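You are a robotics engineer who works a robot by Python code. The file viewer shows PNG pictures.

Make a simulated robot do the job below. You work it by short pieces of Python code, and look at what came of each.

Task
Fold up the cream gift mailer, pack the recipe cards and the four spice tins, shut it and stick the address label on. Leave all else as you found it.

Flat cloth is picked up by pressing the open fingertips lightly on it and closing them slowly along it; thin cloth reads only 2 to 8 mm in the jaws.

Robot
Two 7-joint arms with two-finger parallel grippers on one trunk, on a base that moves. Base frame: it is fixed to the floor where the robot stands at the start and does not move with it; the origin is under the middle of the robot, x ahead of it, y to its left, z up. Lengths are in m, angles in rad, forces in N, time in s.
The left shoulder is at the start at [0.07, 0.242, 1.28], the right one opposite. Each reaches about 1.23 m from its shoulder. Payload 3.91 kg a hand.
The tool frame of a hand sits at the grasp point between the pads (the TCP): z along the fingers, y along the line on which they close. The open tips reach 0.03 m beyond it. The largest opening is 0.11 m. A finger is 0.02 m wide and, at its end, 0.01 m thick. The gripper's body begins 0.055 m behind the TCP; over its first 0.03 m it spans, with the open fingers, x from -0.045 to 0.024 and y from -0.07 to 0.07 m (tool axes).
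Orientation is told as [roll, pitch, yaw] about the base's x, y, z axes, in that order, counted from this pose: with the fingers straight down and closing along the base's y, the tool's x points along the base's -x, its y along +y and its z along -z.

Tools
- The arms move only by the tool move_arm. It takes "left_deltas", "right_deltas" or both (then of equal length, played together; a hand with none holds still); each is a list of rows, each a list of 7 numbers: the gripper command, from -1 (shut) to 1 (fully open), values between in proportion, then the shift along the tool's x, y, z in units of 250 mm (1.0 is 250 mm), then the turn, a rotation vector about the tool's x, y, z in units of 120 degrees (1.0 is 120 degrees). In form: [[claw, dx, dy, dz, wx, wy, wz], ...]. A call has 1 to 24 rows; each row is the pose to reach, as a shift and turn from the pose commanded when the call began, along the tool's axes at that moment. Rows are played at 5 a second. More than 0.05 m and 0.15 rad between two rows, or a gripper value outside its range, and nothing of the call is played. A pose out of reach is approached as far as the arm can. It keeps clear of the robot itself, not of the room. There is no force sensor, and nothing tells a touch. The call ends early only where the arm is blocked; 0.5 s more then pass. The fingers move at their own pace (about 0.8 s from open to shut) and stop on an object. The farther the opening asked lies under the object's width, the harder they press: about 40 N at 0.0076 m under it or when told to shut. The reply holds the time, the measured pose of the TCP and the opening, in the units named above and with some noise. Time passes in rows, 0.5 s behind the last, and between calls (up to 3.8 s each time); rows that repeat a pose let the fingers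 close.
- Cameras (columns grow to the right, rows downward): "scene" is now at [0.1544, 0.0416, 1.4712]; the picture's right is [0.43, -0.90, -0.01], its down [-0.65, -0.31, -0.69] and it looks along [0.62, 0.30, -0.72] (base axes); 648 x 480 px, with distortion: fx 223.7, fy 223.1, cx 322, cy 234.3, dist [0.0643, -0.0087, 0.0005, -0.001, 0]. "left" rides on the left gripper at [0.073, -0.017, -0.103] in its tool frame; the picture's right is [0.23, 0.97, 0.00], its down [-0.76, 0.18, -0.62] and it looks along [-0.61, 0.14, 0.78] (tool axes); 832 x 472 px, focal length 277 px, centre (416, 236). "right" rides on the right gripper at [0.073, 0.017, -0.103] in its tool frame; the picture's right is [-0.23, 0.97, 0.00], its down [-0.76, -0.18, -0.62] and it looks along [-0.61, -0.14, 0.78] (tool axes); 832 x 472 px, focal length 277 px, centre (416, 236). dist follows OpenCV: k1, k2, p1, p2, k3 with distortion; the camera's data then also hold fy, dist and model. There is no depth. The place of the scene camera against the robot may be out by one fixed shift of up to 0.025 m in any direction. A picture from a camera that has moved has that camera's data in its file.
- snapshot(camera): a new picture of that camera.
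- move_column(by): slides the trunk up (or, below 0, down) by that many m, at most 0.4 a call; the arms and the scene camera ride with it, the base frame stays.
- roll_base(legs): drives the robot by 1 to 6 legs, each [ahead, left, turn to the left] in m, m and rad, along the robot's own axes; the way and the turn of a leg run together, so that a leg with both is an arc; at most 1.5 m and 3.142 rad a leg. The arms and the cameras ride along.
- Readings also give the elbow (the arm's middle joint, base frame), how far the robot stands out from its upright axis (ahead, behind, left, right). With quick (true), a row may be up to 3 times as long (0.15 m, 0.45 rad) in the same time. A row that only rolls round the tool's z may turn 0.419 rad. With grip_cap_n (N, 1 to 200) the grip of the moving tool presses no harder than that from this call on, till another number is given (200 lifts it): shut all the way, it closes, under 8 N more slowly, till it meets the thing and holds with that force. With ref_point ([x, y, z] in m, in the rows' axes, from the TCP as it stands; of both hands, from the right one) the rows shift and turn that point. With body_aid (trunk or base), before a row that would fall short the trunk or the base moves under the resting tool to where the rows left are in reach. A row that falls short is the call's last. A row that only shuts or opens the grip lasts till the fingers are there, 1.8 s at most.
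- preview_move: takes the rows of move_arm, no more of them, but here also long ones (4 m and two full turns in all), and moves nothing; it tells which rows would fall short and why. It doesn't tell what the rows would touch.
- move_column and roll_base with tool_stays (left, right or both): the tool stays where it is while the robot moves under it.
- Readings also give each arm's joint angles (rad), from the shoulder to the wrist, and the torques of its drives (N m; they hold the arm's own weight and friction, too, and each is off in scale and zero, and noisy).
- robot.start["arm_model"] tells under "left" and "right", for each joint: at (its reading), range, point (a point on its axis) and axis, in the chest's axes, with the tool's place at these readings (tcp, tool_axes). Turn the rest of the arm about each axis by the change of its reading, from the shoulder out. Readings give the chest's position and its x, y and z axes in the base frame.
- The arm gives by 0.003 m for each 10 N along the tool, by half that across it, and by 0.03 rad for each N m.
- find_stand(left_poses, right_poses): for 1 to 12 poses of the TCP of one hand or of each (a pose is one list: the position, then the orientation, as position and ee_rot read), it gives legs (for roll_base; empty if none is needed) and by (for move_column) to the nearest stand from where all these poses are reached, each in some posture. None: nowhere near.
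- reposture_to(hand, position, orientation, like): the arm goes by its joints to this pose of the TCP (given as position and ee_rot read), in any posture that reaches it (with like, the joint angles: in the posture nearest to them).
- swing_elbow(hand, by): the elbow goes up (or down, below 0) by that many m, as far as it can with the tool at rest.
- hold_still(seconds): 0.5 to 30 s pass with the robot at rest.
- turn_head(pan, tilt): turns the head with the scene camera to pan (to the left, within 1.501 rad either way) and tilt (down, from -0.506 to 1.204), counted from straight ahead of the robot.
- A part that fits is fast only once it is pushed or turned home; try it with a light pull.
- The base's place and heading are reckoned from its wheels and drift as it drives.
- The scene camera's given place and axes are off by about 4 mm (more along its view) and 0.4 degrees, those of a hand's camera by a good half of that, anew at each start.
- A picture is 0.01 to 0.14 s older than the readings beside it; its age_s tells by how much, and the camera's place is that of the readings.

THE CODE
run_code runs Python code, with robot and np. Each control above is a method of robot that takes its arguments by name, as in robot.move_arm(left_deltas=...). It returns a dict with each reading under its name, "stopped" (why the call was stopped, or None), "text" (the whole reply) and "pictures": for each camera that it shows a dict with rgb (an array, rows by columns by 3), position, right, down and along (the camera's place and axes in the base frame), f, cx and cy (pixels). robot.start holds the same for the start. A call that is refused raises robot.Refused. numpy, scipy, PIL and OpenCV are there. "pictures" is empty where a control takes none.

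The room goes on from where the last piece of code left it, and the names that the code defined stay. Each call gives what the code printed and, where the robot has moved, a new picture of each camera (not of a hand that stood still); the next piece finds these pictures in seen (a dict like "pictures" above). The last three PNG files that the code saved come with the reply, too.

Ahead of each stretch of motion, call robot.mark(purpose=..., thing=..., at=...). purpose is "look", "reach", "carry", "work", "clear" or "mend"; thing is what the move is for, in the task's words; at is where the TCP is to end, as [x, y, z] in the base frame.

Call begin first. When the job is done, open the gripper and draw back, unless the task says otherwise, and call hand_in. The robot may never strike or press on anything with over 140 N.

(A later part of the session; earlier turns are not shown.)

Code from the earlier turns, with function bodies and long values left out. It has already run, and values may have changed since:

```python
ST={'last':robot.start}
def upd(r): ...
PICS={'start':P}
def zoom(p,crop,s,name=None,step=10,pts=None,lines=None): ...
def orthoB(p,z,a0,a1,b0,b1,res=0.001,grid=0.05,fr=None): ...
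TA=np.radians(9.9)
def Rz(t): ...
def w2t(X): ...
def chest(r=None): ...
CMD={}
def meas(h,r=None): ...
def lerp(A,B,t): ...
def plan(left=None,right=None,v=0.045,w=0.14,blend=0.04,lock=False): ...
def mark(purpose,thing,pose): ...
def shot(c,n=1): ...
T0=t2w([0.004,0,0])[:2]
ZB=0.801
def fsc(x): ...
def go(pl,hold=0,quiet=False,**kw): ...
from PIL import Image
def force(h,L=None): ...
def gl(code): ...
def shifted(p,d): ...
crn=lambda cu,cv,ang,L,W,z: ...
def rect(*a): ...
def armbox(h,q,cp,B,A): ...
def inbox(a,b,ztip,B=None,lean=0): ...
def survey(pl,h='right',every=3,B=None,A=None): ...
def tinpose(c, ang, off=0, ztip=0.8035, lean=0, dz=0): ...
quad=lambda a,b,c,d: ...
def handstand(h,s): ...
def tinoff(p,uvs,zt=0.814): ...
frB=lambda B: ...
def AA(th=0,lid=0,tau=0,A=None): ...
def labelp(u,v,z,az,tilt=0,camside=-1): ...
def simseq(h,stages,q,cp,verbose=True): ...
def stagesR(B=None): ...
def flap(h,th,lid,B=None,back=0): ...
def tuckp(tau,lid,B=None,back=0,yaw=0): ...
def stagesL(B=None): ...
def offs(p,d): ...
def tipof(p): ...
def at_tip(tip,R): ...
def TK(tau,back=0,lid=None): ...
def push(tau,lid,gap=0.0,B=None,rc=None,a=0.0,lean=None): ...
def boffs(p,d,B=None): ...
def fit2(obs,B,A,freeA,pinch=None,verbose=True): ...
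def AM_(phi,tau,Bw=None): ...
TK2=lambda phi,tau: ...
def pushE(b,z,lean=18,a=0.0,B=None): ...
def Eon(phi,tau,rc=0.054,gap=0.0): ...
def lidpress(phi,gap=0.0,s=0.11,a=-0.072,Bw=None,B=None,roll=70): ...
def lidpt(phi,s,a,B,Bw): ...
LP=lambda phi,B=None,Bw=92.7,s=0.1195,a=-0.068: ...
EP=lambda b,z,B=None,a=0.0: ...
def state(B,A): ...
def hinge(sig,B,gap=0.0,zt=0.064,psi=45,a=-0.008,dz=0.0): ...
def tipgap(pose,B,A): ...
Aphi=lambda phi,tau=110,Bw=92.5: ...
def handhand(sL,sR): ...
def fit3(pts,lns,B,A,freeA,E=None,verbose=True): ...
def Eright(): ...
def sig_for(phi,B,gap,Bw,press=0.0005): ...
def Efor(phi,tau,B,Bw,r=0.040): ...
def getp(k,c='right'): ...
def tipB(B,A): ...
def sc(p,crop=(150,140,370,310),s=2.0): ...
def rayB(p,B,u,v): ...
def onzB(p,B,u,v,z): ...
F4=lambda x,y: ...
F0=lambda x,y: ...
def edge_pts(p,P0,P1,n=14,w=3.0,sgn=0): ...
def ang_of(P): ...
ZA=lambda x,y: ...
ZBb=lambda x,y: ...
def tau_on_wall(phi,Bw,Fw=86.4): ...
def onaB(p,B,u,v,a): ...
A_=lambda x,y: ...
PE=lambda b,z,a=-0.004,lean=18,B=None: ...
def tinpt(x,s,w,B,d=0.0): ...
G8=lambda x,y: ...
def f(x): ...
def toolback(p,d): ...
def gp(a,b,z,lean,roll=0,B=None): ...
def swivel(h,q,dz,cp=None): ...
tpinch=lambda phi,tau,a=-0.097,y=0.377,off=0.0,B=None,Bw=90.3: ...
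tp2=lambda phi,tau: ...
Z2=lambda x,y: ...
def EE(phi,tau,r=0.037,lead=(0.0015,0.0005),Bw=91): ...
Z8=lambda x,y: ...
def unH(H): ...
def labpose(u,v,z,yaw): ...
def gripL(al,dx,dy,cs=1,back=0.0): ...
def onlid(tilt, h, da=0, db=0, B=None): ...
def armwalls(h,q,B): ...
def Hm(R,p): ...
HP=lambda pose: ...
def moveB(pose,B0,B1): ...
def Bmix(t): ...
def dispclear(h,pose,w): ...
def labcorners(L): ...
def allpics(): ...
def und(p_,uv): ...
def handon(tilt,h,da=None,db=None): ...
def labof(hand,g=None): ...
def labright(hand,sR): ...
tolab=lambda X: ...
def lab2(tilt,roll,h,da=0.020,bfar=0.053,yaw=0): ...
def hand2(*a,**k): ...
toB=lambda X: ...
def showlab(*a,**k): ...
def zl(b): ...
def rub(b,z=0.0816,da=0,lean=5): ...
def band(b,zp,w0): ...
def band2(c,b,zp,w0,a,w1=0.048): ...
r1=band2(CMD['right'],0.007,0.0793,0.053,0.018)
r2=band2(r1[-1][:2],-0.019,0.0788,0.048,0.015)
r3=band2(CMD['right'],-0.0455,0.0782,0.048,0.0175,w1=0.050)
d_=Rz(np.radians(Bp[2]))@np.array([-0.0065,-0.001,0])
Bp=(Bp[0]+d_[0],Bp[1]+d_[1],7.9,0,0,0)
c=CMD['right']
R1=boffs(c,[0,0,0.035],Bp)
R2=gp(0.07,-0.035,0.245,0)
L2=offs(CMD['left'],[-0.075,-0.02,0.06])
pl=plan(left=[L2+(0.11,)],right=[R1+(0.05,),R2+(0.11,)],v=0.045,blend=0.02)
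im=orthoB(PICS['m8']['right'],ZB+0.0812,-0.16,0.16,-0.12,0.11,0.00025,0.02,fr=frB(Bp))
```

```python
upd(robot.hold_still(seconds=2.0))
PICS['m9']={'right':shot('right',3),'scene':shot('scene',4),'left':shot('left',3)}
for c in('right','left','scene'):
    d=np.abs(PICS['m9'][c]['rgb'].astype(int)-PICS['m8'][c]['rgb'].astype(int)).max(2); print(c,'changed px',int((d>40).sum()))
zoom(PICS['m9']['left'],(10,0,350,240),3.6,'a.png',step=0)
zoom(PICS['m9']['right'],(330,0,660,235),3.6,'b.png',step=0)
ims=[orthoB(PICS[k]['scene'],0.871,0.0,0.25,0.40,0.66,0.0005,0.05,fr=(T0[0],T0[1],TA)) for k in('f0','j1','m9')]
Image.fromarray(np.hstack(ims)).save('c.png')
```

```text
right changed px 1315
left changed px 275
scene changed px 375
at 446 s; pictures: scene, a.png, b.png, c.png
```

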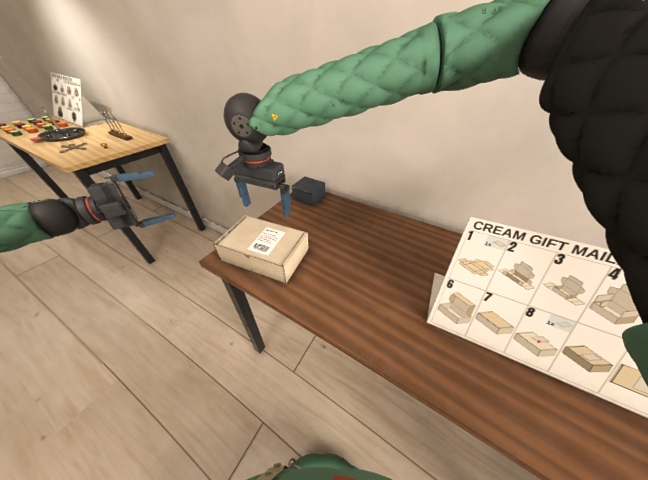

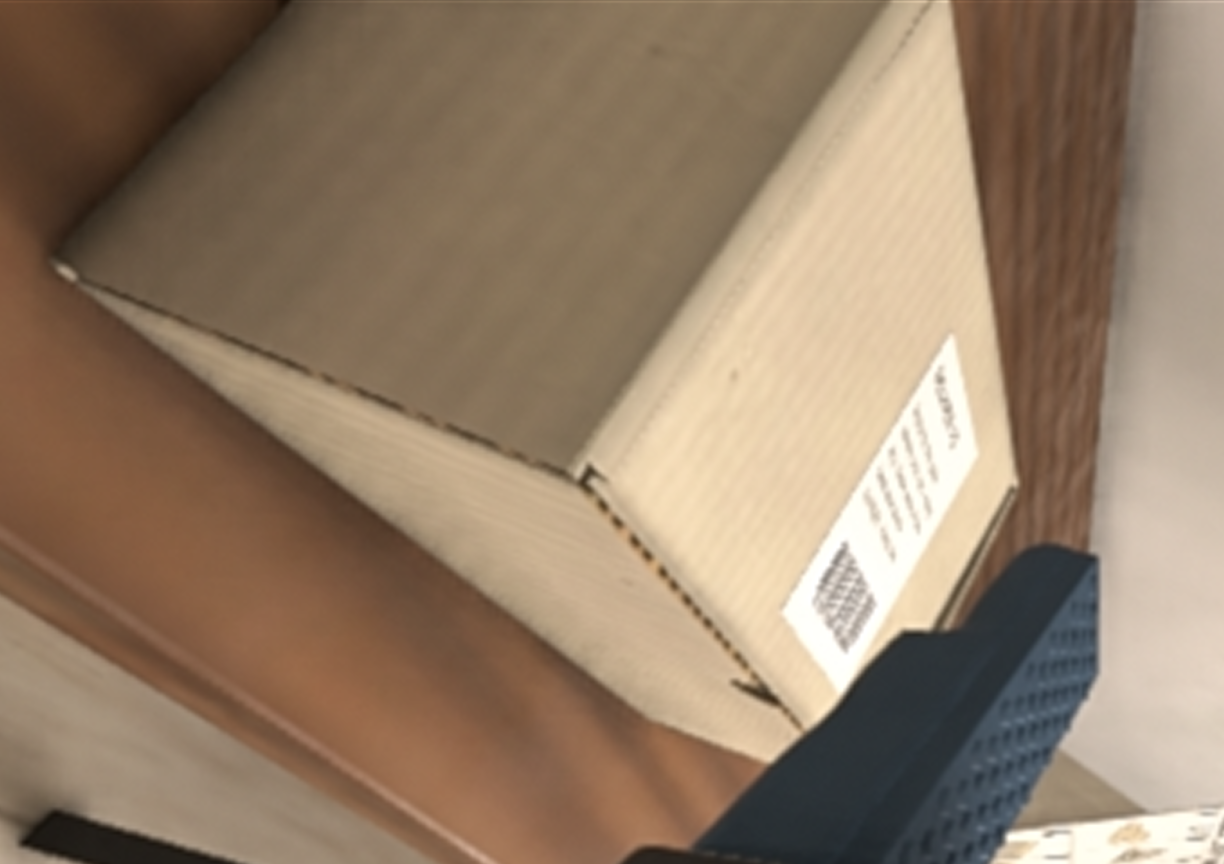

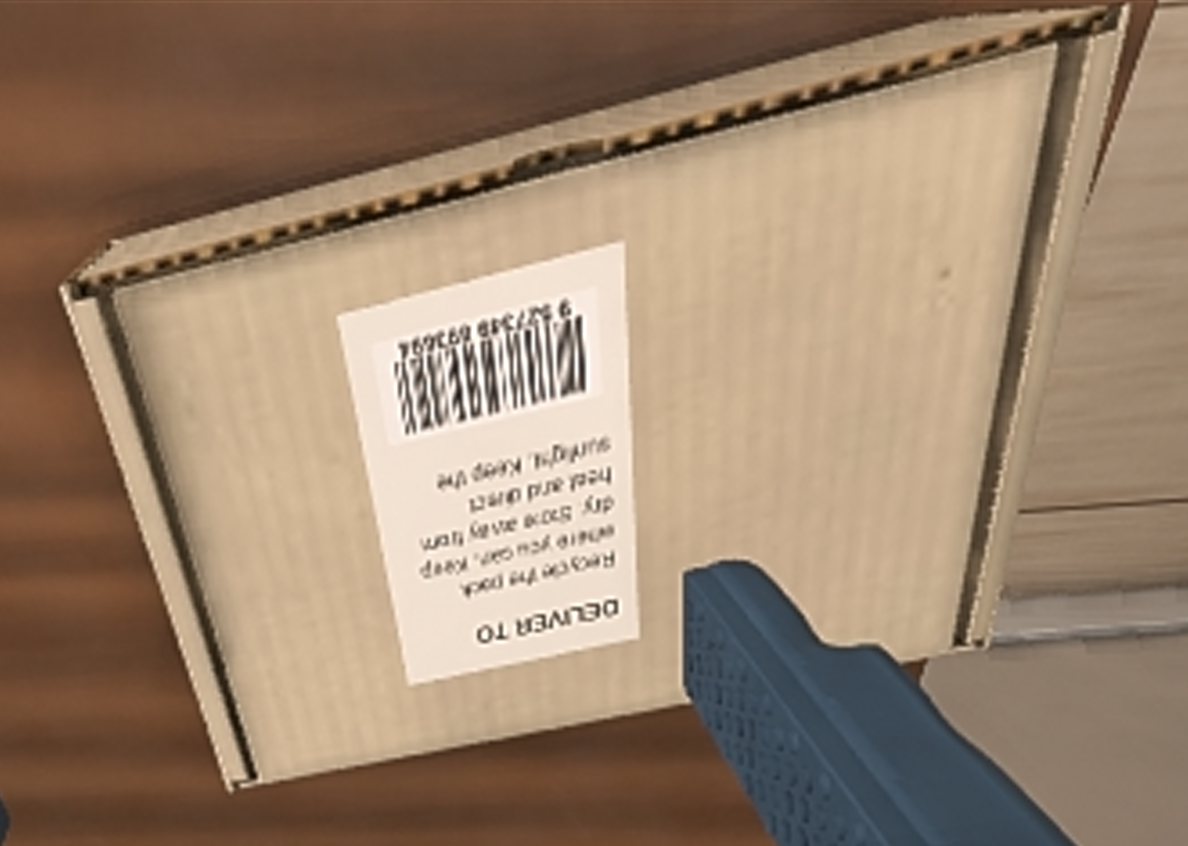

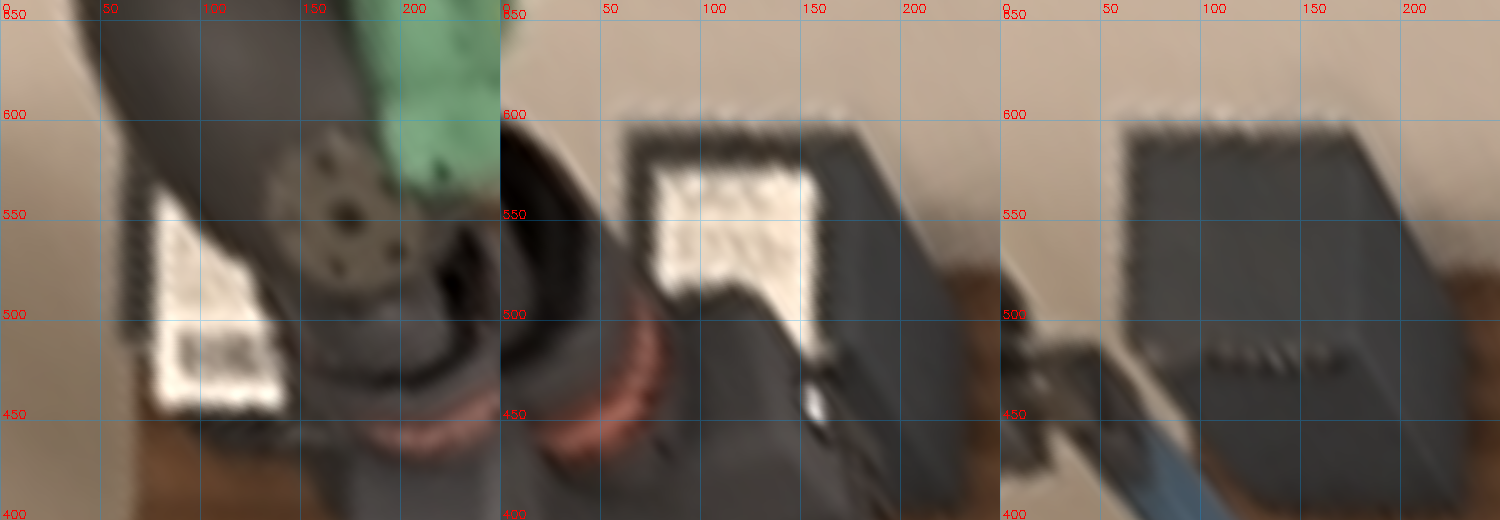

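Request:
hand_in()

```text
Handed in.
```

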